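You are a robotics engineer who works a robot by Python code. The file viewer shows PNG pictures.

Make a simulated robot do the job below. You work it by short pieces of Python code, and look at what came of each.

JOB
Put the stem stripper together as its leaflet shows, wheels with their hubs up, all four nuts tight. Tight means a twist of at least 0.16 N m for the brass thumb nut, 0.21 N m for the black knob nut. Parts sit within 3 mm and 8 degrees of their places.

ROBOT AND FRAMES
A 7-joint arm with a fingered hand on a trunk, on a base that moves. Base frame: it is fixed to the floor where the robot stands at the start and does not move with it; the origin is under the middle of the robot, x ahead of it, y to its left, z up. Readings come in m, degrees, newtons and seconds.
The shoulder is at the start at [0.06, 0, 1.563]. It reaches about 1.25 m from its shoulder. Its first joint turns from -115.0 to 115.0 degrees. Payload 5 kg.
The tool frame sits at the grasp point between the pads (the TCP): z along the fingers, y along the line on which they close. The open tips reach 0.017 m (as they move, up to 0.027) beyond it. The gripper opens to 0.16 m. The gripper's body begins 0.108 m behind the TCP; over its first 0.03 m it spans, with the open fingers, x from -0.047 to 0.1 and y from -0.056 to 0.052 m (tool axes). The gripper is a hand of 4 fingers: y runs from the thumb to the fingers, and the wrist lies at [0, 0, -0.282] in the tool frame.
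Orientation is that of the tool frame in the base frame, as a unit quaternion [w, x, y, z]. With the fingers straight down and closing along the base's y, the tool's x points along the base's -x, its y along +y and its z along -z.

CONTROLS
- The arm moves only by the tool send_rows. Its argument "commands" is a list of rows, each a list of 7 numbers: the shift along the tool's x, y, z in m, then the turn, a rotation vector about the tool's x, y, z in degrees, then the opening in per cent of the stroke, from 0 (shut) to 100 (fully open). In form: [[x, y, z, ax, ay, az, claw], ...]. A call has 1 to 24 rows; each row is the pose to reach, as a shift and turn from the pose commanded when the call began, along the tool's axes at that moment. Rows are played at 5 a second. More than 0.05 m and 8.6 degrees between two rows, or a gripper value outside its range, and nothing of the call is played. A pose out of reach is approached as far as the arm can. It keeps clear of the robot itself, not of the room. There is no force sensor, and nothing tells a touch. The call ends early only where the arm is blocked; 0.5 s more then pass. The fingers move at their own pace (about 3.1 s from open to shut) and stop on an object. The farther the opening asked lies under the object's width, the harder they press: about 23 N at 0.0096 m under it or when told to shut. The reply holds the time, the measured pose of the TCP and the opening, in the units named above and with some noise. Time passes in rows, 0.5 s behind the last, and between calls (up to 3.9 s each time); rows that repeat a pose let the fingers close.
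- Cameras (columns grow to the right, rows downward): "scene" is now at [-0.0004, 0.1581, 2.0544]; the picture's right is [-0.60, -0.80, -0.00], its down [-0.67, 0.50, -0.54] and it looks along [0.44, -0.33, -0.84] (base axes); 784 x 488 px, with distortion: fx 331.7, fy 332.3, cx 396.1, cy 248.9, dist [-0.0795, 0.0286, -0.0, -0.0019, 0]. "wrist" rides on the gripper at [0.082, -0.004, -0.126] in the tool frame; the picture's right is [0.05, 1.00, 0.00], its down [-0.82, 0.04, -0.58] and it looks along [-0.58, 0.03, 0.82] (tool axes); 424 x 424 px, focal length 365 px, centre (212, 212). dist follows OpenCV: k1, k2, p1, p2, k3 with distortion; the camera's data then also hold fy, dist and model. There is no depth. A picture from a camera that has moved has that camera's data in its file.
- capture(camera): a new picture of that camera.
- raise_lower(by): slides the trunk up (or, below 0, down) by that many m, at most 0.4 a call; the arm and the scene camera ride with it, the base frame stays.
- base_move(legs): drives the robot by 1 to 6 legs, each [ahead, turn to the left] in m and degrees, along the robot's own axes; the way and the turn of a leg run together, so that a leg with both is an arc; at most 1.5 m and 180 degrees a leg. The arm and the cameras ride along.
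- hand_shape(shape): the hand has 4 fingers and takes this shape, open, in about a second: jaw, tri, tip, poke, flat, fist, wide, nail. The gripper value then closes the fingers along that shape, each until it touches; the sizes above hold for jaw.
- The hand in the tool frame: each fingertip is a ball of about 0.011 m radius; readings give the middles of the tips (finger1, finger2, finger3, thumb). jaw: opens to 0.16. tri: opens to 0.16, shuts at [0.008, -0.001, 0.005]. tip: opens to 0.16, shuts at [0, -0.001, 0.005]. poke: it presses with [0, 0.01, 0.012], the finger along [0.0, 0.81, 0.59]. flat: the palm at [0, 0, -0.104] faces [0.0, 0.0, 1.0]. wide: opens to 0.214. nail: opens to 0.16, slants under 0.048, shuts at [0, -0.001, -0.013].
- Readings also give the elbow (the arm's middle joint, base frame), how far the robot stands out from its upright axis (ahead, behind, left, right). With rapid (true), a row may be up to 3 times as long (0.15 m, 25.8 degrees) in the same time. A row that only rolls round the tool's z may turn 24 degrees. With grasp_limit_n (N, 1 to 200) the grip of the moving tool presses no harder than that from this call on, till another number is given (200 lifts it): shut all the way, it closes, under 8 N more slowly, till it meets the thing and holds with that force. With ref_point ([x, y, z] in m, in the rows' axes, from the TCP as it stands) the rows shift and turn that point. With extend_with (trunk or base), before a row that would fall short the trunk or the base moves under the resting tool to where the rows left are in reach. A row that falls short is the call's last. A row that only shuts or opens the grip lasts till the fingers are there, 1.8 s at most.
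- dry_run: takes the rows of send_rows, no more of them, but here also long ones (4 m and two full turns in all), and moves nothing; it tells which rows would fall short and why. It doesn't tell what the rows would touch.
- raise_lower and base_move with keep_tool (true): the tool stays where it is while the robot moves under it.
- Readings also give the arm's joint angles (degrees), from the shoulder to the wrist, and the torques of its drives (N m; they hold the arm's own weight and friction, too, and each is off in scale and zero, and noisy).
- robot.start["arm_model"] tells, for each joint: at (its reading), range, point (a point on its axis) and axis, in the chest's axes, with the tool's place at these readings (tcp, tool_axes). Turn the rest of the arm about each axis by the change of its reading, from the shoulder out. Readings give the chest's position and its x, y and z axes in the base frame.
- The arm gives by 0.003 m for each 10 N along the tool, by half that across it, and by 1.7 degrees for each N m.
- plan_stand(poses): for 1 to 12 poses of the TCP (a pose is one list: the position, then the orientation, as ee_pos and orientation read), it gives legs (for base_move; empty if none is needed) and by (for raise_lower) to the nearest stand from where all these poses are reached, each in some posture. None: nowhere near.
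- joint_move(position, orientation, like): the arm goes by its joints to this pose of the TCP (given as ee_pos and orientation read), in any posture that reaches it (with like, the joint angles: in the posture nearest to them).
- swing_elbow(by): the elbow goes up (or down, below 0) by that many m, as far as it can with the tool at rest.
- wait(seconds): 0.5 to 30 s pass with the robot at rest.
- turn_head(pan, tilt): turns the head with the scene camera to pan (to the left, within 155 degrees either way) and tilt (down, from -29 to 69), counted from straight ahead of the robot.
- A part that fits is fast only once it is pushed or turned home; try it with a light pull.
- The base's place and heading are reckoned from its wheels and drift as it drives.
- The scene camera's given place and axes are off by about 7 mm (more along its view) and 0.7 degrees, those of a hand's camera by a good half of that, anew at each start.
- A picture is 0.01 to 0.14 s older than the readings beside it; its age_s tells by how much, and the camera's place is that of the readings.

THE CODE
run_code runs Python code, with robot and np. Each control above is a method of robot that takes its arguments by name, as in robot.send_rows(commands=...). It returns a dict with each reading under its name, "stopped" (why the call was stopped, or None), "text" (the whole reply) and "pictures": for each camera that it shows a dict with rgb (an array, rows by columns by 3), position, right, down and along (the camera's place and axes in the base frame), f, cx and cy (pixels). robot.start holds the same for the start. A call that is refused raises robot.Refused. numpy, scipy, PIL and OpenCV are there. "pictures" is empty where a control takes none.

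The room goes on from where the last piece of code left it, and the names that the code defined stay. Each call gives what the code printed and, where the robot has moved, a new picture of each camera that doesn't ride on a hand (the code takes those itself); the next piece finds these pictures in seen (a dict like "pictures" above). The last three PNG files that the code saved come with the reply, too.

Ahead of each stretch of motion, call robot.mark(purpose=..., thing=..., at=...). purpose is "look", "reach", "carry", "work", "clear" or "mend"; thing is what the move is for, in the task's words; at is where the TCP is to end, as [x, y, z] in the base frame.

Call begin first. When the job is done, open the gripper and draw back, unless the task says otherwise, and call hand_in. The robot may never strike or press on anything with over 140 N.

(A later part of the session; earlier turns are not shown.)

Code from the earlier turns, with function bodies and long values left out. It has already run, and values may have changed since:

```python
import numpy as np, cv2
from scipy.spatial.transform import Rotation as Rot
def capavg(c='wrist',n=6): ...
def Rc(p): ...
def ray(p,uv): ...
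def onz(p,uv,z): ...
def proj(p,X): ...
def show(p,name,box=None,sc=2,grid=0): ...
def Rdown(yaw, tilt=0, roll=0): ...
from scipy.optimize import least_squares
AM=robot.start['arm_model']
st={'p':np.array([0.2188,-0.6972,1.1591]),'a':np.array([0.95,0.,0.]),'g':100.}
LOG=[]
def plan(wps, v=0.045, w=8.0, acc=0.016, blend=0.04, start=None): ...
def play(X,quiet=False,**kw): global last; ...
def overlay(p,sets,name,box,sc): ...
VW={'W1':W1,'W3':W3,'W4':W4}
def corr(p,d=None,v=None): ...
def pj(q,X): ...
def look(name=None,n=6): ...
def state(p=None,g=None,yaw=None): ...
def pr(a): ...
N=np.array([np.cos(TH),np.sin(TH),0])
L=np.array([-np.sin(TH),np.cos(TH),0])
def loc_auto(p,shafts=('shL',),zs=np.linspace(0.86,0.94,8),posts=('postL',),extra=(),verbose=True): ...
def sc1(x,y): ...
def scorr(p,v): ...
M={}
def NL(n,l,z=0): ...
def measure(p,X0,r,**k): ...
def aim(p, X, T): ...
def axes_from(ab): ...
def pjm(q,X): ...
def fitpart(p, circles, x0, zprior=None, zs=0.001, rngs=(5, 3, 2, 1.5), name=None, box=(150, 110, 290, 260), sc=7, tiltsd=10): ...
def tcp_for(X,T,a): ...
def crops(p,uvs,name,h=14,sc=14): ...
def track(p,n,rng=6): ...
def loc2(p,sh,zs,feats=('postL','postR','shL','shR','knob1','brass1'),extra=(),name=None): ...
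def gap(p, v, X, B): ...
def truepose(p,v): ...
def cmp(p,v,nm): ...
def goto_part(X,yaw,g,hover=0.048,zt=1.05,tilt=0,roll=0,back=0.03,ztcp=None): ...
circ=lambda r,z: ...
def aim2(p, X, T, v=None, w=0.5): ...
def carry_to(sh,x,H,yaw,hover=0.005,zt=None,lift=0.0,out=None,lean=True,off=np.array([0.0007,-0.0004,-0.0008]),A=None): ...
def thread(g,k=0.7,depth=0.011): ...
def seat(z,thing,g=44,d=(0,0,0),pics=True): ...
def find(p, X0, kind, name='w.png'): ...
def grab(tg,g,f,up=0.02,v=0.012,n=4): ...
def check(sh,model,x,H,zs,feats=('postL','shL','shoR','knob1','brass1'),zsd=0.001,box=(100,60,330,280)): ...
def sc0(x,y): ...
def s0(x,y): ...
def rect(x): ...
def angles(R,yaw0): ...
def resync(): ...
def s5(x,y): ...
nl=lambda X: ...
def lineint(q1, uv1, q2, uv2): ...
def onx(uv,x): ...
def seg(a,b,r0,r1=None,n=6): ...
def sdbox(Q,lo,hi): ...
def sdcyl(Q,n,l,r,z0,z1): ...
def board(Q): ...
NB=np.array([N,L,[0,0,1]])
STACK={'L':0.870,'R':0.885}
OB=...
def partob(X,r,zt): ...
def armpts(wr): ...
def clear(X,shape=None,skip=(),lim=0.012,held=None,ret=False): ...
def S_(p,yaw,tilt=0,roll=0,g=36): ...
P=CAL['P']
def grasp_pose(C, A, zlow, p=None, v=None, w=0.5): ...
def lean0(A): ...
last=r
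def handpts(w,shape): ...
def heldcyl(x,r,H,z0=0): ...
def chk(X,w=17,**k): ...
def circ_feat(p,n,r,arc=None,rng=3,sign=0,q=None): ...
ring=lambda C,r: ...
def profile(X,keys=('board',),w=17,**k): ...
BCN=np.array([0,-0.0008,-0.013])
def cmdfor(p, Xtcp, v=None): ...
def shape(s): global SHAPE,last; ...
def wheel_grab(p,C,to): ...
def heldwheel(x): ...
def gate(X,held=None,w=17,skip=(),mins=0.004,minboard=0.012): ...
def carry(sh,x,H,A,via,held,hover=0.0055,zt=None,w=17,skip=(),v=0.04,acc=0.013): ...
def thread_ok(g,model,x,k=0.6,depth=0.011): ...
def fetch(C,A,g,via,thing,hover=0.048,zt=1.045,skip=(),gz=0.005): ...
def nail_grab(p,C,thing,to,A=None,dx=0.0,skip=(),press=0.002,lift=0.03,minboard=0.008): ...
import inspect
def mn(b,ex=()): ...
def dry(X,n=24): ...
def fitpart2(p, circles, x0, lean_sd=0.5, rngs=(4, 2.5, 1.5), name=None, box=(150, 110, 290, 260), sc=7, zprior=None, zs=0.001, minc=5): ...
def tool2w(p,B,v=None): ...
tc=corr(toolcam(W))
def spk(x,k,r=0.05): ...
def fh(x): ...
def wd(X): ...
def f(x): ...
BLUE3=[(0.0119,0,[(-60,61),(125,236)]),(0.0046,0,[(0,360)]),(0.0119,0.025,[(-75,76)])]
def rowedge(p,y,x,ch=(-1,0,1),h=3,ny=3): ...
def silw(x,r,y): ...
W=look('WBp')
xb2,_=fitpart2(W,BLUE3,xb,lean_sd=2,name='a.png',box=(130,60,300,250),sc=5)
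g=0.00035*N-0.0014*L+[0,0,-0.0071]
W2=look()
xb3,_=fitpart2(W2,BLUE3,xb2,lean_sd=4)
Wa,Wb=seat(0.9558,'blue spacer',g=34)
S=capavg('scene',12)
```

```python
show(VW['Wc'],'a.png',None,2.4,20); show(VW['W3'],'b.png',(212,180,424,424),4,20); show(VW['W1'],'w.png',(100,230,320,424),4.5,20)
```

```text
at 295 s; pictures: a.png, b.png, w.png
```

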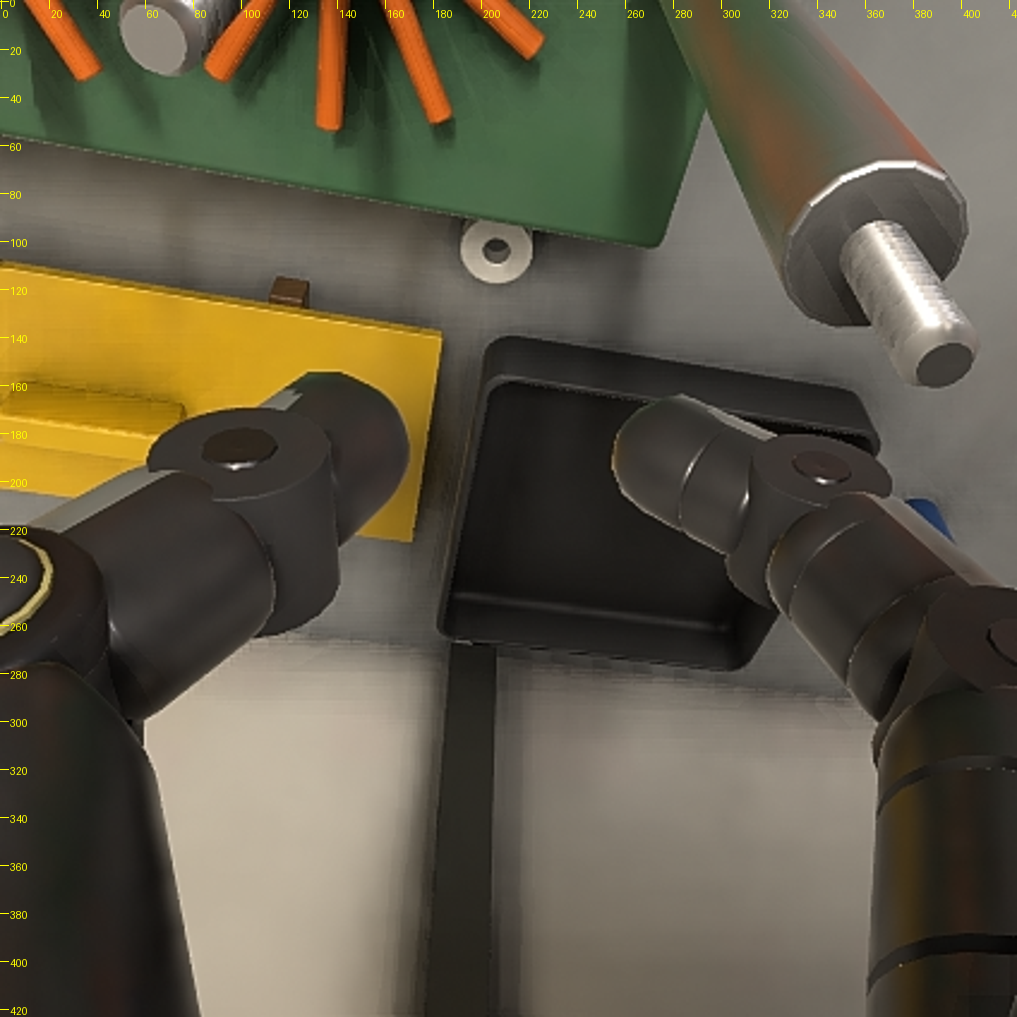

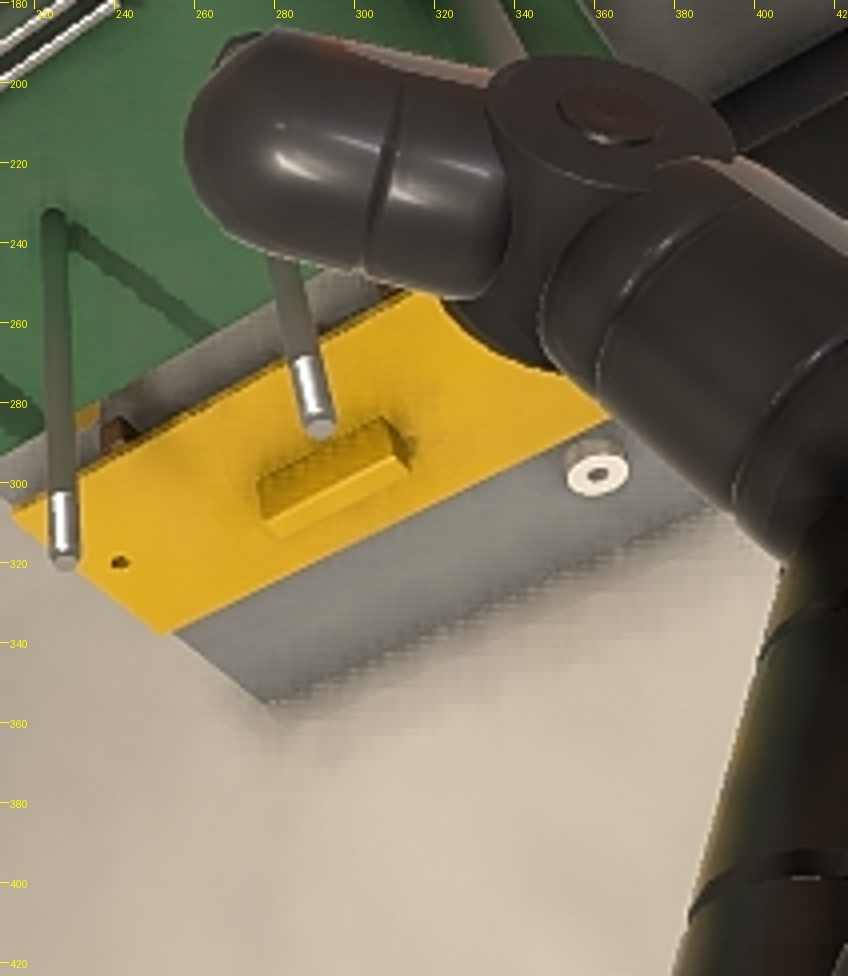

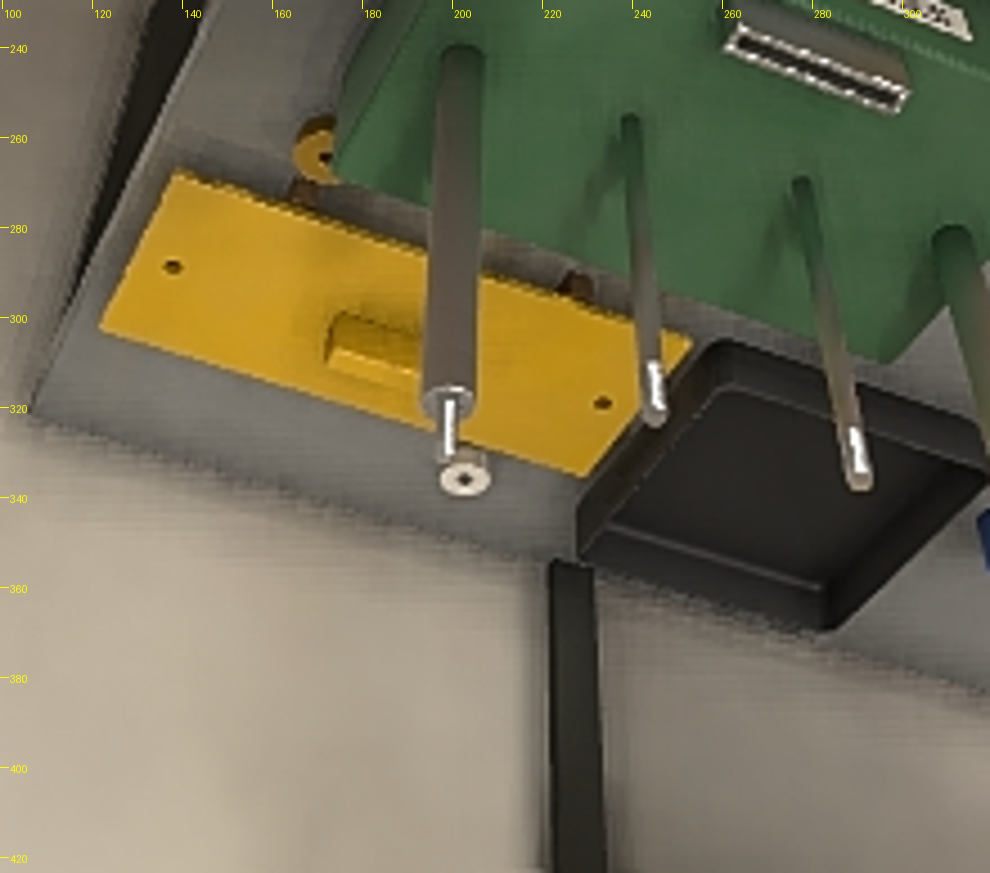

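```python
qc=corr(VW['Wc']); q1=corr(VW['W1'])
print('rim',[nl(onz(qc,uv,0.811)) for uv in[(199,170),(190,215),(182,258),(195,267),(300,278),(215,156)]])
print('rim1',[nl(onz(q1,uv,0.811)) for uv in[(254,320),(240,337),(228,352),(250,361),(280,369)]])
print('post',[nl(onz(q1,uv,0.781)) for uv in[(221.5,354),(231,356)]], 'edge',[nl(onz(q1,uv,0.781)) for uv in[(107,321),(160,337),(210,351)]])
qf=corr(VW['WF']); print('post L',[nl(onz(qf,uv,0.781)) for uv in[(270,156),(302,156)]])
def sdtray(Q):
    c=np.array([0.9475,-0.1945]); h=np.array([0.0745,0.0735])-0.01; d=np.abs(Q[:,:2]-c)-h; s=np.linalg.norm(np.maximum(d,0),axis=1)+np.minimum(d.max(1),0)-0.01
    wall=np.hypot(np.maximum(np.abs(s+0.0015)-0.0015,0),np.maximum(Q[:,2]-0.811,0)); floor=np.hypot(np.maximum(s,0),np.maximum(Q[:,2]-0.784,0))
    return np.minimum(wall,floor)
OB['tray']=sdtray; OB['table']=lambda Q:sdbox(Q,[0.535,-0.535,0.7],[1.075,0.151,0.781])
C2=P['white2'].copy(); C2[2]=0.791; res=[]
for yaw in list(range(-50,20,5))+list(range(-235,-165,5)):
  for tilt in range(-30,31,10):
    for roll in (-6,0,4,8,12):
        R=Rdown(yaw,tilt,roll); T=C2+[0,0,0.002]-R@BCN; T[2]+=0.0005+abs(np.sin(np.radians(roll)))*0.015
        b=clear(np.array([S_(T,yaw,tilt,roll,34),S_(T,yaw,tilt,roll,17)]),shape='nail',skip=('white2','table'),ret=True)
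        res.append((min(v[0] for k,v in b.items() if k!='board'),b['board'][0],yaw,tilt,roll,mn(b,('board',)),b['board'][1]))
res.sort(key=lambda r:-min(r[0]+0.012,r[1]+0.02))
for r_ in res[:25]: print(np.round(np.array(r_[:2])*1000),r_[2:])
```

```text
rim ['n 0.8896 l -0.2710 z 0.8110', 'n 0.9441 l -0.2712 z 0.8110', 'n 1.0095 l -0.2708 z 0.8110', 'n 1.0223 l -0.2547 z 0.8110', 'n 1.0195 l -0.1339 z 0.8110', 'n 0.8729 l -0.2602 z 0.8110']
rim1 ['n 0.8938 l -0.2724 z 0.8110', 'n 0.9546 l -0.2719 z 0.8110', 'n 1.0126 l -0.2707 z 0.8110', 'n 1.0212 l -0.2113 z 0.8110', 'n 1.0189 l -0.1347 z 0.8110']
post ['n 1.0656 l -0.2596 z 0.7810', 'n 1.0630 l -0.2361 z 0.7810'] edge ['n 1.0656 l -0.5336 z 0.7810', 'n 1.0681 l -0.4114 z 0.7810', 'n 1.0667 l -0.2887 z 0.7810']
post L ['n 1.0607 l 0.1009 z 0.7810', 'n 1.0597 l 0.1241 z 0.7810']
[3. 4.] (-190, -20, -6, 'tray-th 3', np.str_('arm'))
[-0. 22.] (-185, -30, -6, 'wall-f1 -0', np.str_('arm'))
[-1. 13.] (-190, -30, -6, 'cover-f3 -1', np.str_('arm'))
[-1. -2.] (-195, -20, -6, 'cover-f3 -1', np.str_('arm'))
[-2.  2.] (-15, 10, 12, 'tray-f3 -2', np.str_('arm'))
[-2.  2.] (-185, -30, 0, 'tray-th -2', np.str_('arm'))
[-2.  8.] (-185, -20, -6, 'wall-f1 -2', np.str_('arm'))
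[-2. 17.] (-15, 20, 12, 'tray-f1 -2', np.str_('arm'))
[-4. -7.] (-190, -30, 0, 'tray-th -4', np.str_('arm'))
[-4.  5.] (0, 10, 12, 'tray-f1 -4', np.str_('arm'))
[ -2. -12.] (-185, -20, 0, 'wall-f1 -2', np.str_('arm'))
[ -5. -10.] (-185, -30, 4, 'tray-th -5', np.str_('arm'))
[-5. 26.] (0, 20, 12, 'tray-f1 -5', np.str_('arm'))
[-6. 23.] (-15, 30, 12, 'tray-f1 -6', np.str_('arm'))
[-6. 31.] (-10, 30, 12, 'tray-f1 -6', np.str_('arm'))
[-6. 36.] (-5, 30, 12, 'tray-f1 -6', np.str_('arm'))
[ -6. -12.] (-15, 10, 8, 'tray-f1 -6', np.str_('arm'))
[-6. -6.] (0, 10, 8, 'tray-f1 -6', np.str_('arm'))
[ -4. -14.] (-15, 0, 12, 'tray-f3 -4', np.str_('arm'))
[-7. -8.] (-5, 10, 8, 'tray-f3 -7', np.str_('arm'))
[-7.  6.] (-5, 10, 12, 'tray-f3 -7', np.str_('arm'))
[ -7. -13.] (-20, 0, 12, 'standposts-f3 -7', np.str_('arm'))
[-7.  4.] (-195, -30, -6, 'cover-f3 -7', np.str_('arm'))
[-8. 23.] (-5, 20, 12, 'tray-f3 -8', np.str_('arm'))
[-8.  4.] (5, 10, 12, 'tray-f1 -8', np.str_('arm'))
at 295 s; pictures: none, as the robot has not moved
```

```python
D=[(s,r) for s,r in LOG if 'joint angles' in r and r['time']>12]
for s,r in D[::3]: print(r['time'],nl(s['p']),s['a'].round(0),r['joint angles'],nl(r['elbow']))
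```

```text
18.5 n 0.5688 l -0.2701 z 1.0700 [-65.   0.   0.] [32.3, 22.5, 30.1, 143.3, -34.5, 20.1, -40.1] n 0.3729 l -0.2640 z 1.7696
25.3 n 0.5877 l -0.2183 z 0.7988 [-137.    0.    0.] [-6.1, 59.8, -2.7, 134.0, -9.2, -13.8, 17.0] n 0.6593 l -0.2220 z 1.5378
29.1 n 0.5842 l -0.2172 z 0.7989 [-137.    0.    0.] [-6.1, 59.9, -2.7, 134.4, -9.0, -14.2, 16.8] n 0.6600 l -0.2195 z 1.5381
36.6 n 0.7335 l -0.3187 z 0.9970 [-137.    0.    0.] [6.8, 38.6, 6.2, 119.2, -10.4, 22.9, 10.9] n 0.5277 l -0.2596 z 1.6868
40.6 n 0.7325 l -0.3191 z 0.8860 [-137.    0.    0.] [4.4, 50.6, 3.1, 116.6, -11.3, 13.4, 11.9] n 0.5962 l -0.2774 z 1.6076
47.9 n 0.7861 l -0.1087 z 0.8054 [-137.    0.    0.] [-19.5, 60.0, 1.3, 112.0, -8.7, 8.2, 32.2] n 0.6762 l -0.1148 z 1.5331
54.9 n 0.7319 l -0.3907 z 0.9858 [-112.    1.    4.] [17.8, 41.0, 10.9, 117.3, -18.2, 19.9, -14.5] n 0.5052 l -0.3179 z 1.6766
62.5 n 0.7036 l -0.1348 z 0.8492 [-137.    0.    0.] [-17.0, 53.0, 0.3, 125.3, -7.5, 1.8, 27.9] n 0.6482 l -0.1308 z 1.5891
66.2 n 0.7040 l -0.1359 z 0.8261 [-137.    0.    0.] [-17.0, 55.9, 0.1, 123.9, -7.2, 0.3, 27.5] n 0.6608 l -0.1340 z 1.5666
74.1 n 0.7309 l -0.3198 z 0.8790 [-137.    0.    0.] [4.1, 51.4, 2.5, 116.6, -9.5, 12.3, 10.0] n 0.5981 l -0.2755 z 1.6010
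81.5 n 0.5914 l -0.1231 z 0.8067 [-112.    0.    0.] [-22.7, 59.2, -5.0, 136.6, -15.1, -16.1, 12.5] n 0.6752 l -0.0928 z 1.5430
89.0 n 0.7314 l -0.3945 z 0.9880 [-112.    0.    0.] [17.2, 41.5, 10.7, 114.6, -17.0, 25.3, -15.8] n 0.5088 l -0.3143 z 1.6697
95.7 n 0.8266 l -0.0493 z 0.8410 [-137.    0.    0.] [-17.2, 34.3, 5.3, 120.7, -6.8, 19.9, 30.8] n 0.5385 l -0.1165 z 1.7115
107.2 n 0.8379 l -0.2729 z 0.8004 [-14.   8.   0.] [5.8, 63.0, 12.4, 105.3, -52.8, 8.5, -68.2] n 0.6386 l -0.3044 z 1.5104
114.3 n 0.8410 l -0.2761 z 0.8120 [-14.   8.   0.] [7.1, 62.1, 13.8, 105.5, -52.6, 10.0, -69.2] n 0.6313 l -0.3097 z 1.5178
119.8 n 0.8407 l -0.2760 z 0.8196 [-14.   8.   0.] [7.6, 61.4, 14.4, 105.9, -52.5, 10.5, -69.4] n 0.6252 l -0.3129 z 1.5242
127.9 n 0.7340 l -0.3932 z 0.9613 [-112.    6.   -4.] [5.4, 44.3, 0.8, 113.8, -20.0, 23.4, -9.1] n 0.5586 l -0.2670 z 1.6527
136.4 n 0.8273 l -0.0511 z 0.8250 [-207.   -6.    0.] [-30.6, 58.3, -4.6, 111.0, 31.3, 5.7, 70.1] n 0.6656 l -0.0310 z 1.5475
143.1 n 0.8089 l -0.0520 z 0.8172 [-207.   -7.  -14.] [-5.8, 60.8, 16.2, 114.4, 25.7, -0.5, 61.1] n 0.6627 l -0.2114 z 1.5290
151.8 n 0.7354 l -0.3194 z 0.8850 [-137.   -7.  -13.] [20.1, 56.5, 18.9, 106.4, -16.7, 33.7, 11.6] n 0.5578 l -0.3804 z 1.5615
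160.1 n 0.6995 l -0.0148 z 0.8487 [-112.    0.    0.] [-28.6, 53.0, 3.2, 125.3, -48.7, 3.0, 57.1] n 0.6455 l -0.0455 z 1.5944
168.0 n 0.7311 l -0.3198 z 1.0040 [-137.    0.    0.] [20.1, 39.6, 22.0, 119.9, -32.5, 26.2, 30.0] n 0.4925 l -0.3163 z 1.6832
173.5 n 0.7313 l -0.3197 z 0.9075 [-137.    0.    0.] [14.3, 49.4, 14.6, 117.6, -39.0, 17.6, 36.1] n 0.5556 l -0.3252 z 1.6187
181.4 n 0.5871 l -0.0145 z 0.8259 [-112.    0.    0.] [-47.1, 57.3, -12.1, 137.6, -36.0, -17.4, 52.8] n 0.6288 l 0.0844 z 1.5564
190.3 n 0.7315 l -0.3905 z 0.9240 [-112.    0.    0.] [17.0, 48.4, 10.8, 113.2, -23.3, 20.6, -10.2] n 0.5413 l -0.3385 z 1.6232
199.7 n 0.8425 l 0.0159 z 0.8250 [-202.   -9.    2.] [-38.2, 58.9, -5.5, 109.5, 21.0, 3.6, 82.5] n 0.6584 l 0.0269 z 1.5442
210.1 n 0.7355 l -0.3201 z 0.9780 [-137.   -9.    2.] [13.6, 40.8, 8.7, 120.2, 11.7, 18.3, -15.3] n 0.5204 l -0.2982 z 1.6765
214.3 n 0.7349 l -0.3199 z 0.9050 [-137.   -9.    2.] [14.2, 49.0, 9.2, 118.3, 11.3, 12.0, -16.4] n 0.5523 l -0.3272 z 1.6198
225.3 n 0.7846 l 0.1074 z 0.7796 [-22.   0.   2.] [-33.4, 64.1, 9.2, 106.0, -34.3, 11.8, -41.1] n 0.6805 l 0.0059 z 1.5006
233.4 n 0.7344 l -0.3916 z 0.9611 [-112.   -1.    2.] [11.9, 44.0, 3.8, 114.3, -2.7, 21.0, -29.3] n 0.5446 l -0.3020 z 1.6513
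238.6 n 0.7344 l -0.3916 z 1.0450 [-112.   -1.    2.] [12.8, 35.6, 4.8, 115.1, -2.4, 28.6, -29.3] n 0.4916 l -0.2754 z 1.7016
247.5 n 0.7001 l 0.0931 z 0.8262 [-130.    0.    0.] [-44.5, 56.1, -1.0, 120.4, 14.6, 3.2, 25.7] n 0.6305 l 0.0727 z 1.5685
255.2 n 0.7332 l -0.3192 z 0.9390 [-137.    0.   -1.] [-2.1, 45.0, -4.6, 117.8, 10.8, 18.4, -8.6] n 0.5797 l -0.2289 z 1.6471
263.7 n 0.9776 l 0.0547 z 0.8039 [-22.  42.   1.] [-70.4, 81.1, -40.4, 103.8, -14.8, -34.7, -23.2] n 0.5787 l 0.2589 z 1.3698
271.8 n 0.7315 l -0.3900 z 1.0022 [-83.  42.   1.] [-46.6, 56.0, -47.0, 135.0, -2.7, -23.7, -24.3] n 0.6271 l 0.0547 z 1.5744
276.7 n 0.7314 l -0.3897 z 0.9496 [-83.  42.   1.] [-45.1, 62.8, -43.6, 132.7, 0.2, -27.2, -22.4] n 0.6596 l 0.0582 z 1.5207
284.6 n 0.9347 l -0.0691 z 0.8049 [-45.  34.   2.] [-56.6, 72.2, -30.7, 108.3, -9.7, -22.3, -25.7] n 0.6404 l 0.1621 z 1.4391
291.6 n 0.7326 l -0.3171 z 0.9896 [-114.   35.    3.] [-54.9, 56.3, -47.1, 125.7, 17.2, 8.6, -11.5] n 0.6053 l 0.1156 z 1.5735
at 295 s; pictures: none, as the robot has not moved
```

```python
AX=[np.array(a_)/np.linalg.norm(a_) for a_ in AM['axis']]; PT=[np.array(p_) for p_ in AM['point']]
def rod(a,t):
    K=np.array([[0,-a[2],a[1]],[a[2],0,-a[0]],[-a[1],a[0],0]]); return np.eye(3)+np.sin(t)*K+(1-np.cos(t))*K@K
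def fkj(q,r):
    R=np.array(r['chest axes']).T; p=np.array(r['chest position']); pts=[];ax=[]
    for i in range(7):
        pts.append(R@PT[i]+p); ax.append(R@AX[i]); Ri=rod(AX[i],np.radians(q[i]-AM['at'][i])); p=p+R@(PT[i]-Ri@PT[i]); R=R@Ri
    t=R@np.array(AM['tcp'])+p; ax=np.array(ax); pts=np.array(pts)
    return t,R@np.array(AM['tool_axes']).T,pts,np.vstack([np.cross(ax,t-pts).T,ax.T])
def simq(q,X,r,wt=np.ones(7),x0=None,sub=2):
    q=np.array(q,float); out=[]; t0,R0,_,_=fkj(q,r); x0=state() if x0 is None else x0; dp=t0-x0[:3]; dR=Rdown(*x0[3:6]).T@R0; prev=x0
    for x in X:
        for u in np.arange(1,sub+1)/sub:
            y=prev+(x-prev)*u; Rt=Rdown(*y[3:6])@dR
            for _ in range(2):
                t,R,pts,J=fkj(q,r); e=np.r_[y[:3]+dp-t,Rot.from_matrix(Rt@R.T).as_rotvec()]; Jw=J/wt
                q=q+np.degrees(Jw.T@np.linalg.solve(Jw@Jw.T+1e-6*np.eye(6),e)/wt)
        prev=x; out.append(q.copy())
    return np.array(out)
def sx(s): return np.r_[s['p'],s['a'],s['g']]
pairs=[(D[i],D[i+1]) for i in range(len(D)-1) if np.abs(np.array(D[i][1]['joint angles'])-D[i+1][1]['joint angles']).max()>8 and abs(D[i][1]['chest position'][2]-D[i+1][1]['chest position'][2])<0.01]
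for (s0_,r0),(s1_,r1) in pairs[-16:]:
    Xl=np.array([sx(s0_)+(sx(s1_)-sx(s0_))*u for u in np.linspace(0,1,11)[1:]]); Q=simq(r0['joint angles'],Xl,r0,x0=sx(s0_),sub=1)
    print(r1['time'],'q3 from',r0['joint angles'][2],'to',r1['joint angles'][2],'sim',Q[-1,2].round(1),'| q5',r1['joint angles'][4],Q[-1,4].round(1))
```

```text
168.0 q3 from 0.8 to 22.0 sim 26.0 | q5 -32.5 -37.3
171.8 q3 from 20.4 to 14.7 sim 13.9 | q5 -39.0 -37.2
177.8 q3 from 14.6 to -11.8 sim -9.7 | q5 -38.0 -32.5
186.1 q3 from -12.1 to 15.0 sim 36.2 | q5 -21.3 -47.6
196.1 q3 from 10.8 to -5.9 sim -9.4 | q5 18.2 28.1
199.7 q3 from -5.9 to -5.5 sim -5.5 | q5 21.0 19.2
210.1 q3 from -6.8 to 8.7 sim 26.6 | q5 11.7 -26.2
221.6 q3 from 9.2 to 11.2 sim 9.0 | q5 -33.6 -27.1
231.9 q3 from 10.5 to 3.9 sim 7.1 | q5 -2.5 -7.7
238.6 q3 from 3.4 to 4.8 sim 4.7 | q5 -2.4 -2.2
243.3 q3 from 4.8 to -1.6 sim -2.4 | q5 14.6 20.7
251.9 q3 from -1.0 to -6.5 sim -0.0 | q5 10.1 0.7
262.4 q3 from -4.6 to -40.8 sim -39.3 | q5 -16.5 -15.8
271.8 q3 from -40.6 to -47.0 sim -51.4 | q5 -2.7 -11.5
280.8 q3 from -43.6 to -31.7 sim -30.2 | q5 -11.9 -11.0
289.9 q3 from -30.9 to -48.5 sim -48.1 | q5 16.8 12.6
at 295 s; pictures: none, as the robot has not moved
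```

```python
OB['standposts']=lambda Q:np.minimum(sdbox(Q,[1.059,-0.262,0.78],[1.085,-0.234,1.35]),sdbox(Q,[1.059,0.099,0.78],[1.085,0.126,1.35]))
OB['wall']=lambda Q:1.08-Q[:,0]
def armclear(Q,r=None,keys=('board','wall','standposts','postL','postR')):
    r=r or last; best={}
    for i,q_ in enumerate(np.atleast_2d(Q)):
        t,R,pts,_=fkj(q_,r); A_=np.vstack([seg(pts[5],pts[3],0.057,0.068,n=16),seg(pts[3],pts[1],0.085,0.08,n=10)]); Qn=A_[:,:3]@NB.T
        for k in keys:
            d=(OB[k](Qn)-A_[:,3]).min()
            if k not in best or d<best[k][0]: best[k]=(d,i)
    return best
def clearh(X,**k):
    global armpts
    sv=armpts; armpts=lambda wr:np.array([[*wr,0.055]])
    try: return clear(X,ret=True,**k)
    finally: armpts=sv
res=[]
for yaw in (-30,-25,-20,-15,-10,-5):
  for tilt in (0,5,10,15):
    for roll in (4,6,8):
        R=Rdown(yaw,tilt,roll); T=C2+[0,0,0.0032]-R@BCN
        b=clearh(np.array([S_(T,yaw,tilt,roll,31),S_(T,yaw,tilt,roll,17),S_(T+[0,0,0.02],yaw,tilt,roll,31),S_(T+[0,0,0.04],yaw,tilt,roll,31)]),shape='nail',skip=('white2','table'))
        res.append((min(v[0] for k,v in b.items() if k!='board'),b['board'][0],yaw,tilt,roll,mn(b,('board',)),mn(b,('board','tray')),T))
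res.sort(key=lambda r:-min(r[0]+0.012,r[1]))
for r_ in res[:16]:
    T=r_[-1]; X=plan([dict(p=NL(0.73,-0.40,1.06),yaw=-90,tilt=20),dict(p=NL(0.88,-0.43,0.95),yaw=r_[2],tilt=r_[3],roll=r_[4]),dict(p=T+[0,0,0.04])],v=0.06,w=15,acc=0.1)
    Q=simq(last['joint angles'],X,last,sub=1); print(np.round(np.array(r_[:2])*1000),r_[2:-1],'q3',Q[-1,2].round(),'arm-board',round(armclear(Q[-1:])['board'][0]*1000))
```

```text
[-3. 58.] (-25, 0, 8, 'tray-f1 -3', 'standposts-f3 -1') q3 28.0 arm-board 19
[-3. 60.] (-20, 0, 8, 'tray-f1 -3', 'standposts-f3 7') q3 30.0 arm-board 19
[-5. 44.] (-25, 5, 8, 'tray-f1 -5', 'standposts-f3 -2') q3 29.0 arm-board 21
[-5. 47.] (-20, 5, 8, 'tray-f1 -5', 'standposts-f3 7') q3 31.0 arm-board 24
[-6. 50.] (-15, 5, 8, 'tray-f3 -6', 'standposts-f3 16') q3 32.0 arm-board 26
[-6. 51.] (-25, 0, 6, 'tray-f1 -6', 'standposts-f3 -1') q3 26.0 arm-board 10
[-6. 53.] (-20, 0, 6, 'tray-f1 -6', 'standposts-f3 7') q3 28.0 arm-board 10
[-6. 61.] (-15, 0, 8, 'tray-f3 -6', 'wall-box 7') q3 31.0 arm-board 20
[-6. 54.] (-15, 0, 6, 'tray-f3 -6', 'wall-box 8') q3 29.0 arm-board 11
[-7. 56.] (-5, 5, 8, 'tray-f3 -7', 'wall-palm 13') q3 35.0 arm-board 29
[-7. 56.] (-5, 0, 6, 'tray-f3 -7', 'wall-palm 4') q3 32.0 arm-board 11
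[-8. 64.] (-5, 0, 8, 'tray-f3 -8', 'wall-palm 3') q3 33.0 arm-board 19
[-8. 32.] (-25, 10, 8, 'tray-f1 -8', 'standposts-f3 -3') q3 30.0 arm-board 22
[-8. 37.] (-20, 10, 8, 'tray-f1 -8', 'standposts-f3 6') q3 32.0 arm-board 26
[-8. 42.] (-15, 10, 8, 'tray-f1 -8', 'standposts-f3 15') q3 34.0 arm-board 31
[-8. 51.] (-5, 10, 8, 'tray-f1 -8', 'cover-f2 14') q3 38.0 arm-board 38
at 295 s; pictures: none, as the robot has not moved
```

```python
def vline(p,pts):
    q_=corr(p); out=[]
    for uv in pts:
        x=int(uv[0]); y=int(uv[1]); pr=p['rgb'][y-2:y+3,x-6:x+7].astype(float).mean((0,2)); k=pr.argmin(); o,v_=ray(q_,(x-6+k,y)); d=np.array([v_@N,v_@L]); out.append((np.array([o@N,o@L]),d/np.linalg.norm(d)))
    return out
Ls=vline(VW['WBp'],[(311,300),(316,350),(321,400)])+vline(VW['WFp'],[(132,290),(129,340),(125,400)])
A_=sum(np.eye(2)-np.outer(d,d) for o,d in Ls); b_=sum((np.eye(2)-np.outer(d,d))@o for o,d in Ls); print('corner',np.linalg.solve(A_,b_),[np.degrees(np.arctan2(d[0],-d[1])).round(2) for o,d in Ls])
for z in(0.781,0.783,0.785,0.788): print(z,[nl(onz(qc,uv,z))[:18] for uv in[(192,247.5),(245,254),(300,260.5)]])
show(VW['Wc'],'a.png',(170,225,330,300),7,10); show(VW['WF'],'b.png',(240,120,380,220),7,10)
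```

```text
corner [ 1.0743 -1.4969] [np.float64(14.68), np.float64(14.71), np.float64(14.61), np.float64(18.85), np.float64(18.77), np.float64(18.79)]
0.781 ['n 1.0248 l -0.2592', 'n 1.0246 l -0.1955', 'n 1.0238 l -0.1272']
0.783 ['n 1.0226 l -0.2594', 'n 1.0223 l -0.1962', 'n 1.0215 l -0.1283']
0.785 ['n 1.0203 l -0.2597', 'n 1.0200 l -0.1968', 'n 1.0192 l -0.1295']
0.788 ['n 1.0168 l -0.2600', 'n 1.0165 l -0.1979', 'n 1.0158 l -0.1312']
at 295 s; pictures: a.png, b.png
```

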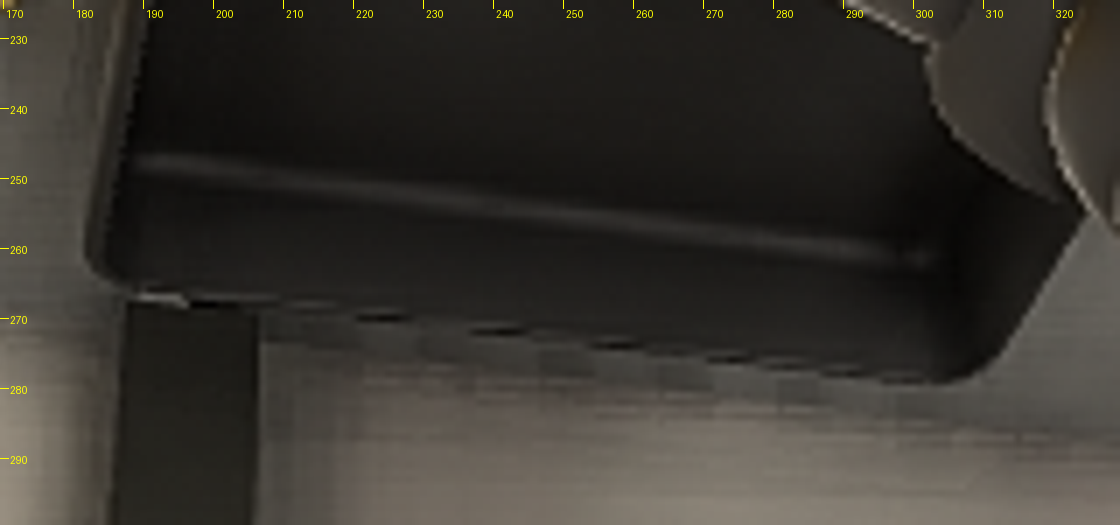

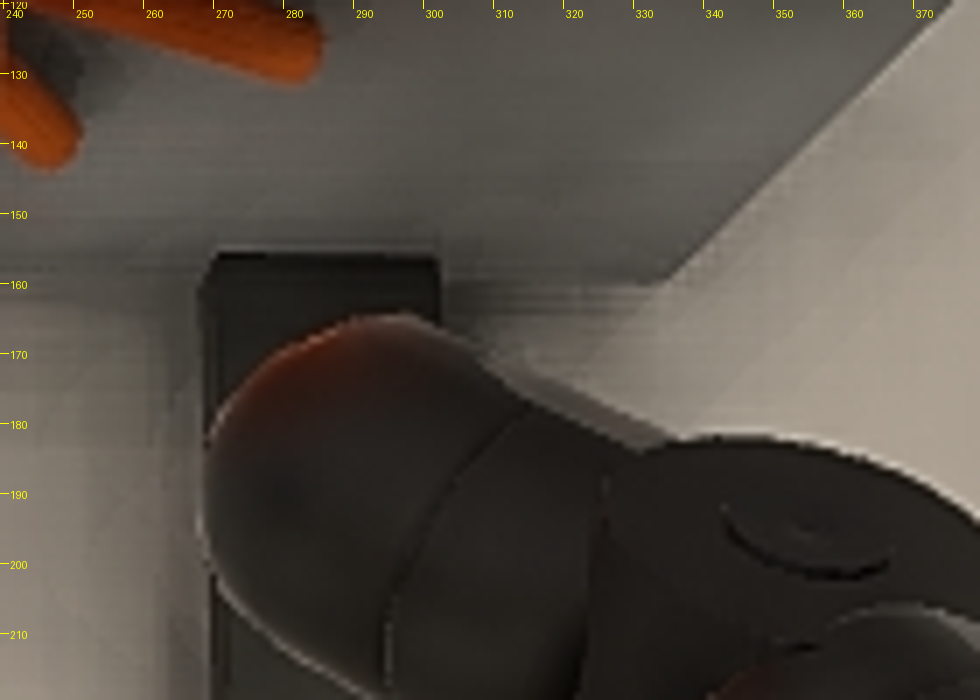

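```python
OB['wall']=lambda Q:1.073-Q[:,0]
A2=[-20.5,3,6]; R2=Rdown(*A2); T2=C2+[0,0,0.0032]-R2@BCN; print(nl(T2))
b=clearh(np.array([S_(T2,*A2,31),S_(T2,*A2,17),S_(T2+[0,0,0.02],*A2,31),S_(T2+[0,0,0.04],*A2,31)]),shape='nail',skip=('white2','table')); print({k:(round(v[0]*1000),str(v[1]),v[2]) for k,v in b.items() if v[0]<0.03})
def evalpath(wps,shape='nail',skip=(),start=None,q0=None,held=None,w=17,pr=True,**k):
    X=plan(wps,start=start,**k); x0=sx(start) if start else state(); Q=simq(last['joint angles'] if q0 is None else q0,X,last,x0=x0,sub=1)
    Xi=np.vstack([X,(X+np.vstack([x0,X[:-1]]))/2]); Xi[:,6]=np.maximum(Xi[:,6],w/1.6)
    b=clearh(Xi,shape=shape,skip=skip,held=held); ac=armclear(Q)
    if pr: print(len(X),'q',Q[-1].round(),'q4max',Q[:,3].max().round(),{k:(round(v[0]*1000),str(v[1]),v[2]%len(X)) for k,v in b.items() if v[0]<0.03},'arm',{k:(round(v[0]*1000),v[1]) for k,v in ac.items() if v[0]<0.06})
    return X,Q,b,ac
X1=plan([dict(p=np.r_[st['p'][:2],1.0],b=0.012),dict(p=NL(0.725,-0.40,1.05),yaw=-105,tilt=25,roll=2)]); Q1=simq(last['joint angles'],X1,last)
chk(X1,skip=('stackL',),lim=0.03); s1=dict(p=X1[-1,:3],a=X1[-1,3:6],g=100.); clear(S_(s1['p'],*s1['a'],g=160),shape='tip',lim=0.04)
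hov=T2+[0,0,0.042]-0.004*N
for nm,mid in dict(
  a=[dict(p=NL(0.76,-0.47,1.055),yaw=-75,tilt=12,g=110),dict(p=NL(0.90,-0.47,0.93),yaw=-30,tilt=5,roll=6,g=50)],
  b=[dict(p=NL(0.76,-0.47,1.055),yaw=-60,tilt=25,g=110),dict(p=NL(0.92,-0.47,0.93),yaw=-25,tilt=22,roll=6,g=50)],
  c=[dict(p=NL(0.76,-0.47,1.055),yaw=-100,tilt=0,g=110),dict(p=NL(0.88,-0.47,0.98),yaw=-60,tilt=0,roll=12,g=50),dict(p=NL(0.93,-0.45,0.90),yaw=-25,tilt=0,roll=12,g=31)],
  d=[dict(p=NL(0.76,-0.50,1.07),yaw=-40,tilt=0,g=110),dict(p=NL(0.88,-0.47,0.98),yaw=-20,tilt=0,roll=6,g=50)],
  ).items():
    print(nm,end=' '); evalpath(mid+[dict(p=NL(0.99,-0.37,0.86),yaw=A2[0],tilt=A2[1]+2,roll=A2[2],g=31,b=0.03),dict(p=hov,tilt=A2[1],v=0.02),dict(p=T2)],start=s1,q0=Q1[-1],skip=('white2','table'))
```

```text
n 1.0126 l -0.3297 z 0.7814
{'wall': (9, 'box', 0), 'standposts': (7, 'f3', 1), 'tray': (-8, 'f1', 1), 'cover': (24, 'th', 1)}
6 clear: shL-th 13@0, board-f1 29@2
clear: board-f1 58@0
a 19 q [   7.   79.   20.   64.  -21.   40. -100.] q4max 125.0 {'wall': (9, 'box', 18), 'standposts': (8, 'f3', 18), 'tray': (5, 'f2', 18), 'cover': (24, 'th', 17)} arm {'board': (4, 18), 'wall': (16, 18), 'standposts': (58, 18)}
b 20 q [ 14.  83.  34.  64. -41.  44. -90.] q4max 126.0 {'wall': (9, 'box', 19), 'standposts': (8, 'f3', 19), 'postR': (24, 'cam', 10), 'tray': (5, 'f2', 19), 'cover': (24, 'th', 18)} arm {'board': (16, 19), 'wall': (16, 19), 'standposts': (58, 19)}
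c 21 q [   5.   78.   15.   64.  -12.   39. -105.] q4max 124.0 {'wall': (9, 'box', 20), 'standposts': (8, 'f3', 20), 'postR': (23, 'th', 5), 'tray': (5, 'f2', 20), 'cover': (24, 'th', 19)} arm {'board': (-1, 20), 'wall': (16, 20), 'standposts': (58, 20)}
d 23 q [   7.   79.   20.   64.  -20.   40. -101.] q4max 126.0 {'wall': (9, 'box', 22), 'standposts': (8, 'f3', 22), 'tray': (5, 'f2', 22), 'cover': (24, 'th', 21)} arm {'board': (4, 22), 'wall': (16, 22), 'standposts': (58, 22)}
at 295 s; pictures: none, as the robot has not moved
```

```python
X1=plan([dict(p=np.r_[st['p'][:2],1.0],b=0.012),dict(p=NL(0.725,-0.40,1.05),yaw=-105,tilt=35,roll=2)]); Q1=simq(last['joint angles'],X1,last)
chk(X1,skip=('stackL',),lim=0.03); s1=dict(p=X1[-1,:3],a=X1[-1,3:6],g=100.); clear(S_(s1['p'],*s1['a'],g=160),shape='tip',lim=0.04)
for nm,mid in dict(
  b=[dict(p=NL(0.78,-0.46,1.07),yaw=-60,tilt=35,g=110),dict(p=NL(0.90,-0.46,1.03),yaw=-25,tilt=35,roll=6,g=60),dict(p=NL(0.97,-0.43,0.92),yaw=-20,tilt=20,roll=8,g=31)],
  e=[dict(p=NL(0.78,-0.46,1.07),yaw=-55,tilt=38,g=110),dict(p=NL(0.90,-0.46,1.03),yaw=-10,tilt=38,roll=0,g=60),dict(p=NL(0.97,-0.43,0.92),yaw=-12,tilt=15,roll=8,g=31)],
  f=[dict(p=NL(0.78,-0.46,1.07),yaw=-55,tilt=38,g=110),dict(p=NL(0.90,-0.46,1.03),yaw=-22,tilt=38,roll=18,g=60),dict(p=NL(0.97,-0.43,0.92),yaw=-20,tilt=10,roll=18,g=31)],
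  g=[dict(p=NL(0.78,-0.46,1.07),yaw=-55,tilt=38,g=110),dict(p=NL(0.90,-0.44,1.03),yaw=-15,tilt=38,roll=12,g=60),dict(p=NL(0.97,-0.40,0.91),yaw=-18,tilt=12,roll=14,g=31)],
  ).items():
    print(nm,end=' '); evalpath(mid+[dict(p=NL(0.995,-0.36,0.86),yaw=A2[0],tilt=A2[1]+2,roll=A2[2]+2,g=31,b=0.03),dict(p=hov,tilt=A2[1],roll=A2[2],v=0.02),dict(p=T2)],start=s1,q0=Q1[-1],skip=('white2','table'))
```

```text
6 clear: shL-th 13@0, board-f1 31@2
clear: board-f1 58@0
b 21 q [ -16.   80.  -24.   64. -135.  -45.   44.] q4max 130.0 {'wall': (9, 'box', 20), 'standposts': (8, 'f3', 20), 'tray': (5, 'f2', 20), 'cover': (24, 'th', 19)} arm {'board': (-43, 20), 'wall': (16, 20), 'standposts': (58, 20)}
e 23 q [ -20.   82.  -32.   64. -124.  -49.   39.] q4max 131.0 {'wall': (9, 'box', 22), 'standposts': (8, 'f3', 22), 'tray': (5, 'f2', 22), 'cover': (24, 'th', 21)} arm {'board': (-49, 22), 'wall': (16, 22), 'standposts': (56, 22)}
f 22 q [ -17.   80.  -27.   64. -131.  -46.   42.] q4max 131.0 {'wall': (9, 'box', 21), 'standposts': (8, 'f3', 21), 'tray': (5, 'f2', 21), 'cover': (24, 'th', 20)} arm {'board': (-45, 21), 'wall': (16, 21), 'standposts': (58, 21)}
g 22 q [ -18.   81.  -29.   64. -128.  -48.   41.] q4max 131.0 {'board': (21, 'f3', 12), 'wall': (9, 'box', 21), 'standposts': (8, 'f3', 21), 'tray': (5, 'f2', 21), 'cover': (24, 'th', 20)} arm {'board': (-47, 21), 'wall': (16, 21), 'standposts': (57, 21)}
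at 295 s; pictures: none, as the robot has not moved
```

```python
def ikq(x,q0,q3,r=None):
    r=r or last; t0,R0,_,_=fkj(r['joint angles'],r); dp=t0-np.array(r['ee_pos']); Rt=Rdown(*x[3:6])
    def f(q):
        t,R,_,_=fkj(q,r); return np.r_[(t-dp-x[:3])*100,Rot.from_matrix(R@Rt.T).as_rotvec()*20,(q[2]-q3)*0.05]
    s=least_squares(f,q0); return s.x,np.abs(s.fun).max()
def Rto_a(R):
    # inverse of Rdown
    e=Rot.from_matrix(R@np.array([[-1,0,0],[0,1,0],[0,0,-1.]])).as_euler('ZXY',degrees=True); return np.array([e[0],-e[2],e[1]])
def jpath(qa,qb,g,n=20,r=None):
    r=r or last; t0,_,_,_=fkj(r['joint angles'],r); dp=t0-np.array(r['ee_pos']); Q=np.array([qa+(qb-qa)*u for u in np.linspace(0,1,n)]); X=[]
    for q_ in Q:
        t,R,_,_=fkj(q_,r); X.append(np.r_[t-dp,Rto_a(R),g/1.6])
    return np.array(X),Q
for q3 in(30,45,60):
    qf,e_=ikq(S_(T2,*A2),[14,83,34,64,-41,44,-90],q3); print(q3,qf.round(),round(e_,3),{k:round(v[0]*1000) for k,v in armclear([qf]).items()},nl(fkj(qf,last)[2][3]))
X1=plan([dict(p=np.r_[st['p'][:2],1.0],b=0.012),dict(p=NL(0.725,-0.37,1.075),yaw=-112,tilt=32,roll=2)]); Q1=simq(last['joint angles'],X1,last); chk(X1,skip=('stackL',),lim=0.03)
E=S_(NL(0.90,-0.48,1.06),-25,8,8)
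for q3 in (40,50,60):
    qE,e_=ikq(E,[14,60,34,64,-41,44,-90],q3); Xj,Qj=jpath(Q1[-1],qE,34); b=clearh(Xj,shape='tip'); print(q3,Q1[-1].round(),qE.round(),{k:(round(v[0]*1000),str(v[1]),v[2]) for k,v in b.items() if v[0]<0.06},{k:round(v[0]*1000) for k,v in armclear(Qj).items()})
    print((Xj[::3,:3]@NB.T).round(3).tolist(), Xj[::3,3:6].round().tolist())
```

```text
30 [ 12.  81.  30.  64. -35.  42. -92.] 0.0 {'board': 13, 'wall': 17, 'standposts': 58, 'postL': 176, 'postR': 173} n 0.6482 l -0.3587 z 1.3632
45 [ 19.  86.  45.  64. -56.  49. -83.] 0.0 {'board': 22, 'wall': 17, 'standposts': 58, 'postL': 167, 'postR': 149} n 0.6208 l -0.4006 z 1.3251
60 [ 25.  93.  60.  64. -73.  57. -78.] 0.0 {'board': 27, 'wall': 17, 'standposts': 58, 'postL': 155, 'postR': 119} n 0.5931 l -0.4297 z 1.2726
6 clear: shL-th 13@0, board-f1 23@2
40 [-50.  45. -51. 127.  10.  13. -20.] [  36.   55.   40.   86.  -29.   47. -100.] {'board': (13, 'f1', 16), 'postL': (39, 'cam', 8), 'postR': (50, 'th', 11), 'shL': (27, 'th', 7), 'shR': (3, 'th', 9), 'stackL': (-14, 'f2', 7), 'stackR': (-13, 'th', 10)} {'board': 50, 'wall': 147, 'standposts': 171, 'postL': 163, 'postR': 203}
[[0.726, -0.37, 1.073], [0.735, -0.362, 1.007], [0.75, -0.35, 0.958], [0.776, -0.342, 0.933], [0.815, -0.349, 0.935], [0.858, -0.382, 0.969], [0.893, -0.45, 1.032]] [[-112.0, 32.0, 2.0], [-98.0, 22.0, -10.0], [-81.0, 10.0, -15.0], [-65.0, -1.0, -12.0], [-51.0, -5.0, -4.0], [-39.0, -3.0, 4.0], [-28.0, 5.0, 8.0]]
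50 [-50.  45. -51. 127.  10.  13. -20.] [ 42.  60.  50.  86. -41.  51. -92.] {'board': (1, 'palm', 12), 'base': (44, 'f2', 10), 'postL': (19, 'palm', 7), 'shL': (7, 'th', 9), 'shR': (8, 'th', 10), 'stackL': (-39, 'th', 9), 'stackR': (-17, 'th', 9)} {'board': 31, 'wall': 142, 'standposts': 161, 'postL': 137, 'postR': 193}
[[0.726, -0.37, 1.073], [0.727, -0.356, 0.996], [0.736, -0.336, 0.938], [0.76, -0.32, 0.909], [0.802, -0.323, 0.913], [0.853, -0.36, 0.952], [0.894, -0.442, 1.028]] [[-112.0, 32.0, 2.0], [-97.0, 21.0, -12.0], [-79.0, 7.0, -17.0], [-62.0, -5.0, -12.0], [-49.0, -9.0, -4.0], [-37.0, -5.0, 5.0], [-28.0, 4.0, 8.0]]
60 [-50.  45. -51. 127.  10.  13. -20.] [ 46.  65.  60.  86. -52.  56. -86.] {'board': (-7, 'neck', 12), 'base': (19, 'f2', 10), 'slot': (34, 'th', 8), 'postL': (-9, 'palm', 7), 'shL': (-15, 'th', 9), 'shR': (30, 'th', 11), 'stackL': (-59, 'th', 10), 'stackR': (-11, 'th', 11), 'tray': (48, 'f3', 10)} {'board': 8, 'wall': 136, 'standposts': 148, 'postL': 109, 'postR': 189}
[[0.726, -0.37, 1.073], [0.718, -0.349, 0.983], [0.718, -0.32, 0.916], [0.74, -0.294, 0.883], [0.787, -0.291, 0.889], [0.848, -0.333, 0.935], [0.894, -0.433, 1.023]] [[-112.0, 32.0, 2.0], [-96.0, 20.0, -14.0], [-77.0, 3.0, -19.0], [-59.0, -9.0, -14.0], [-45.0, -13.0, -3.0], [-35.0, -7.0, 6.0], [-27.0, 4.0, 9.0]]
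at 295 s; pictures: none, as the robot has not moved
```

```python
for t1,t2 in((20,12),(22,18),(25,22)):
    wps=[dict(p=np.r_[st['p'][:2],1.0],b=0.012),dict(p=NL(0.725,-0.39,1.05),yaw=-108,tilt=t1,roll=3,b=0.04),dict(p=NL(0.78,-0.47,1.06),yaw=-62,tilt=t2,roll=6,b=0.06),dict(p=NL(0.91,-0.475,0.97),yaw=-22,tilt=t2,roll=8)]
    X,Q,b,ac=evalpath(wps,shape='tip',skip=('stackL',)); print(Q[:,5].round(),Q[:,4].round())
    sE=dict(p=X[-1,:3],a=X[-1,3:6],g=100.); b=clearh(S_(sE['p'],*sE['a'],g=160),shape='tip'); print('open',mn(b))
    evalpath([dict(p=NL(0.975,-0.40,0.885),yaw=A2[0],tilt=8,roll=9,g=50,v=0.025,b=0.03),dict(p=NL(1.0,-0.345,0.85),tilt=5,roll=7,g=31,v=0.02,b=0.02),dict(p=hov,tilt=A2[1],roll=A2[2],v=0.012),dict(p=T2)],start=sE,q0=Q[-1],skip=('white2','table'))
```

```text
16 q [  30.   59.   29.   86.  -19.   35. -111.] q4max 127.0 {'board': (28, 'f1', 2), 'postL': (29, 'palm', 0), 'postR': (29, 'th', 7), 'shL': (13, 'th', 0), 'stackR': (28, 'th', 0)} arm {}
[ 7.  9.  8. 10. 10. 10. 11. 13. 16. 19. 22. 24. 27. 31. 33. 35.] [ 18.  16.  11.   7.   3.   0.  -2.  -5.  -7.  -8. -10. -13. -15. -17. -18. -19.]
open board-f3 81
13 q [   8.   79.   21.   64.  -22.   40. -100.] q4max 85.0 {'wall': (9, 'box', 12), 'standposts': (8, 'f3', 12), 'tray': (5, 'f2', 12), 'cover': (24, 'th', 11)} arm {'board': (5, 12), 'wall': (16, 12), 'standposts': (58, 12)}
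16 q [  36.   60.   35.   91.  -27.   28. -106.] q4max 127.0 {'board': (29, 'f1', 2), 'postL': (29, 'palm', 0), 'postR': (29, 'th', 7), 'shL': (13, 'th', 0), 'stackR': (28, 'th', 0)} arm {}
[ 7.  9.  8.  9.  7.  6.  5.  6.  8. 11. 13. 16. 19. 23. 26. 28.] [ 18.  16.  12.   7.   3.  -1.  -5.  -9. -12. -15. -18. -21. -23. -25. -27. -27.]
open postR-cam 67
13 q [ 10.  80.  26.  64. -29.  41. -96.] q4max 89.0 {'wall': (9, 'box', 12), 'standposts': (8, 'f3', 12), 'tray': (5, 'f2', 12), 'cover': (24, 'th', 11)} arm {'board': (10, 12), 'wall': (16, 12), 'standposts': (58, 12)}
16 q [  41.   62.   41.   93.  -37.   24. -100.] q4max 127.0 {'board': (29, 'f1', 2), 'postL': (29, 'palm', 0), 'postR': (29, 'th', 6), 'shL': (13, 'th', 0), 'stackR': (28, 'th', 0)} arm {}
[ 7.  9.  7.  7.  4.  2.  1.  1.  3.  5.  7. 10. 14. 19. 23. 24.] [ 18.  16.  12.   7.   2.  -2.  -7. -13. -18. -23. -26. -30. -33. -35. -36. -37.]
open postR-cam 56
13 q [ 13.  82.  32.  64. -38.  43. -91.] q4max 92.0 {'wall': (9, 'box', 12), 'standposts': (8, 'f3', 12), 'tray': (5, 'f2', 12), 'cover': (24, 'th', 11)} arm {'board': (14, 12), 'wall': (16, 12), 'standposts': (58, 12)}
at 295 s; pictures: none, as the robot has not moved
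```

```python
wps=[dict(p=np.r_[st['p'][:2],1.0],b=0.012),dict(p=NL(0.725,-0.39,1.05),yaw=-108,tilt=22,roll=3,b=0.04),dict(p=NL(0.78,-0.47,1.06),yaw=-62,tilt=18,roll=6,b=0.06),dict(p=NL(0.91,-0.475,0.97),yaw=-22,tilt=18,roll=8)]
X=plan(wps); robot.mark(purpose='reach',thing='white spacer',at=[float(u) for u in T2])
play(X); print(nl(last['elbow'])); shape('nail'); W=look('W2e'); q=corr(W)
overlay(W,[(proj(q,[C2,NL(1.022,-0.271,0.811),NL(1.061,-0.26,0.781),NL(1.073,-0.535,0.781),NL(0.975,-0.288,0.799)]),(255,0,0))],'w.png',(0,0,424,424),2)
```

```text
t 299.0 pos [0.6722, -0.7768, 0.9677] err mm [ 0.  -1.  -2.3] w 0.034 q [24.2, 55.2, 16.6, 90.5, 8.5, 26.0, -133.5] stop None
n 0.5305 l -0.3976 z 1.5733
at 300 s; pictures: scene, w.png
```

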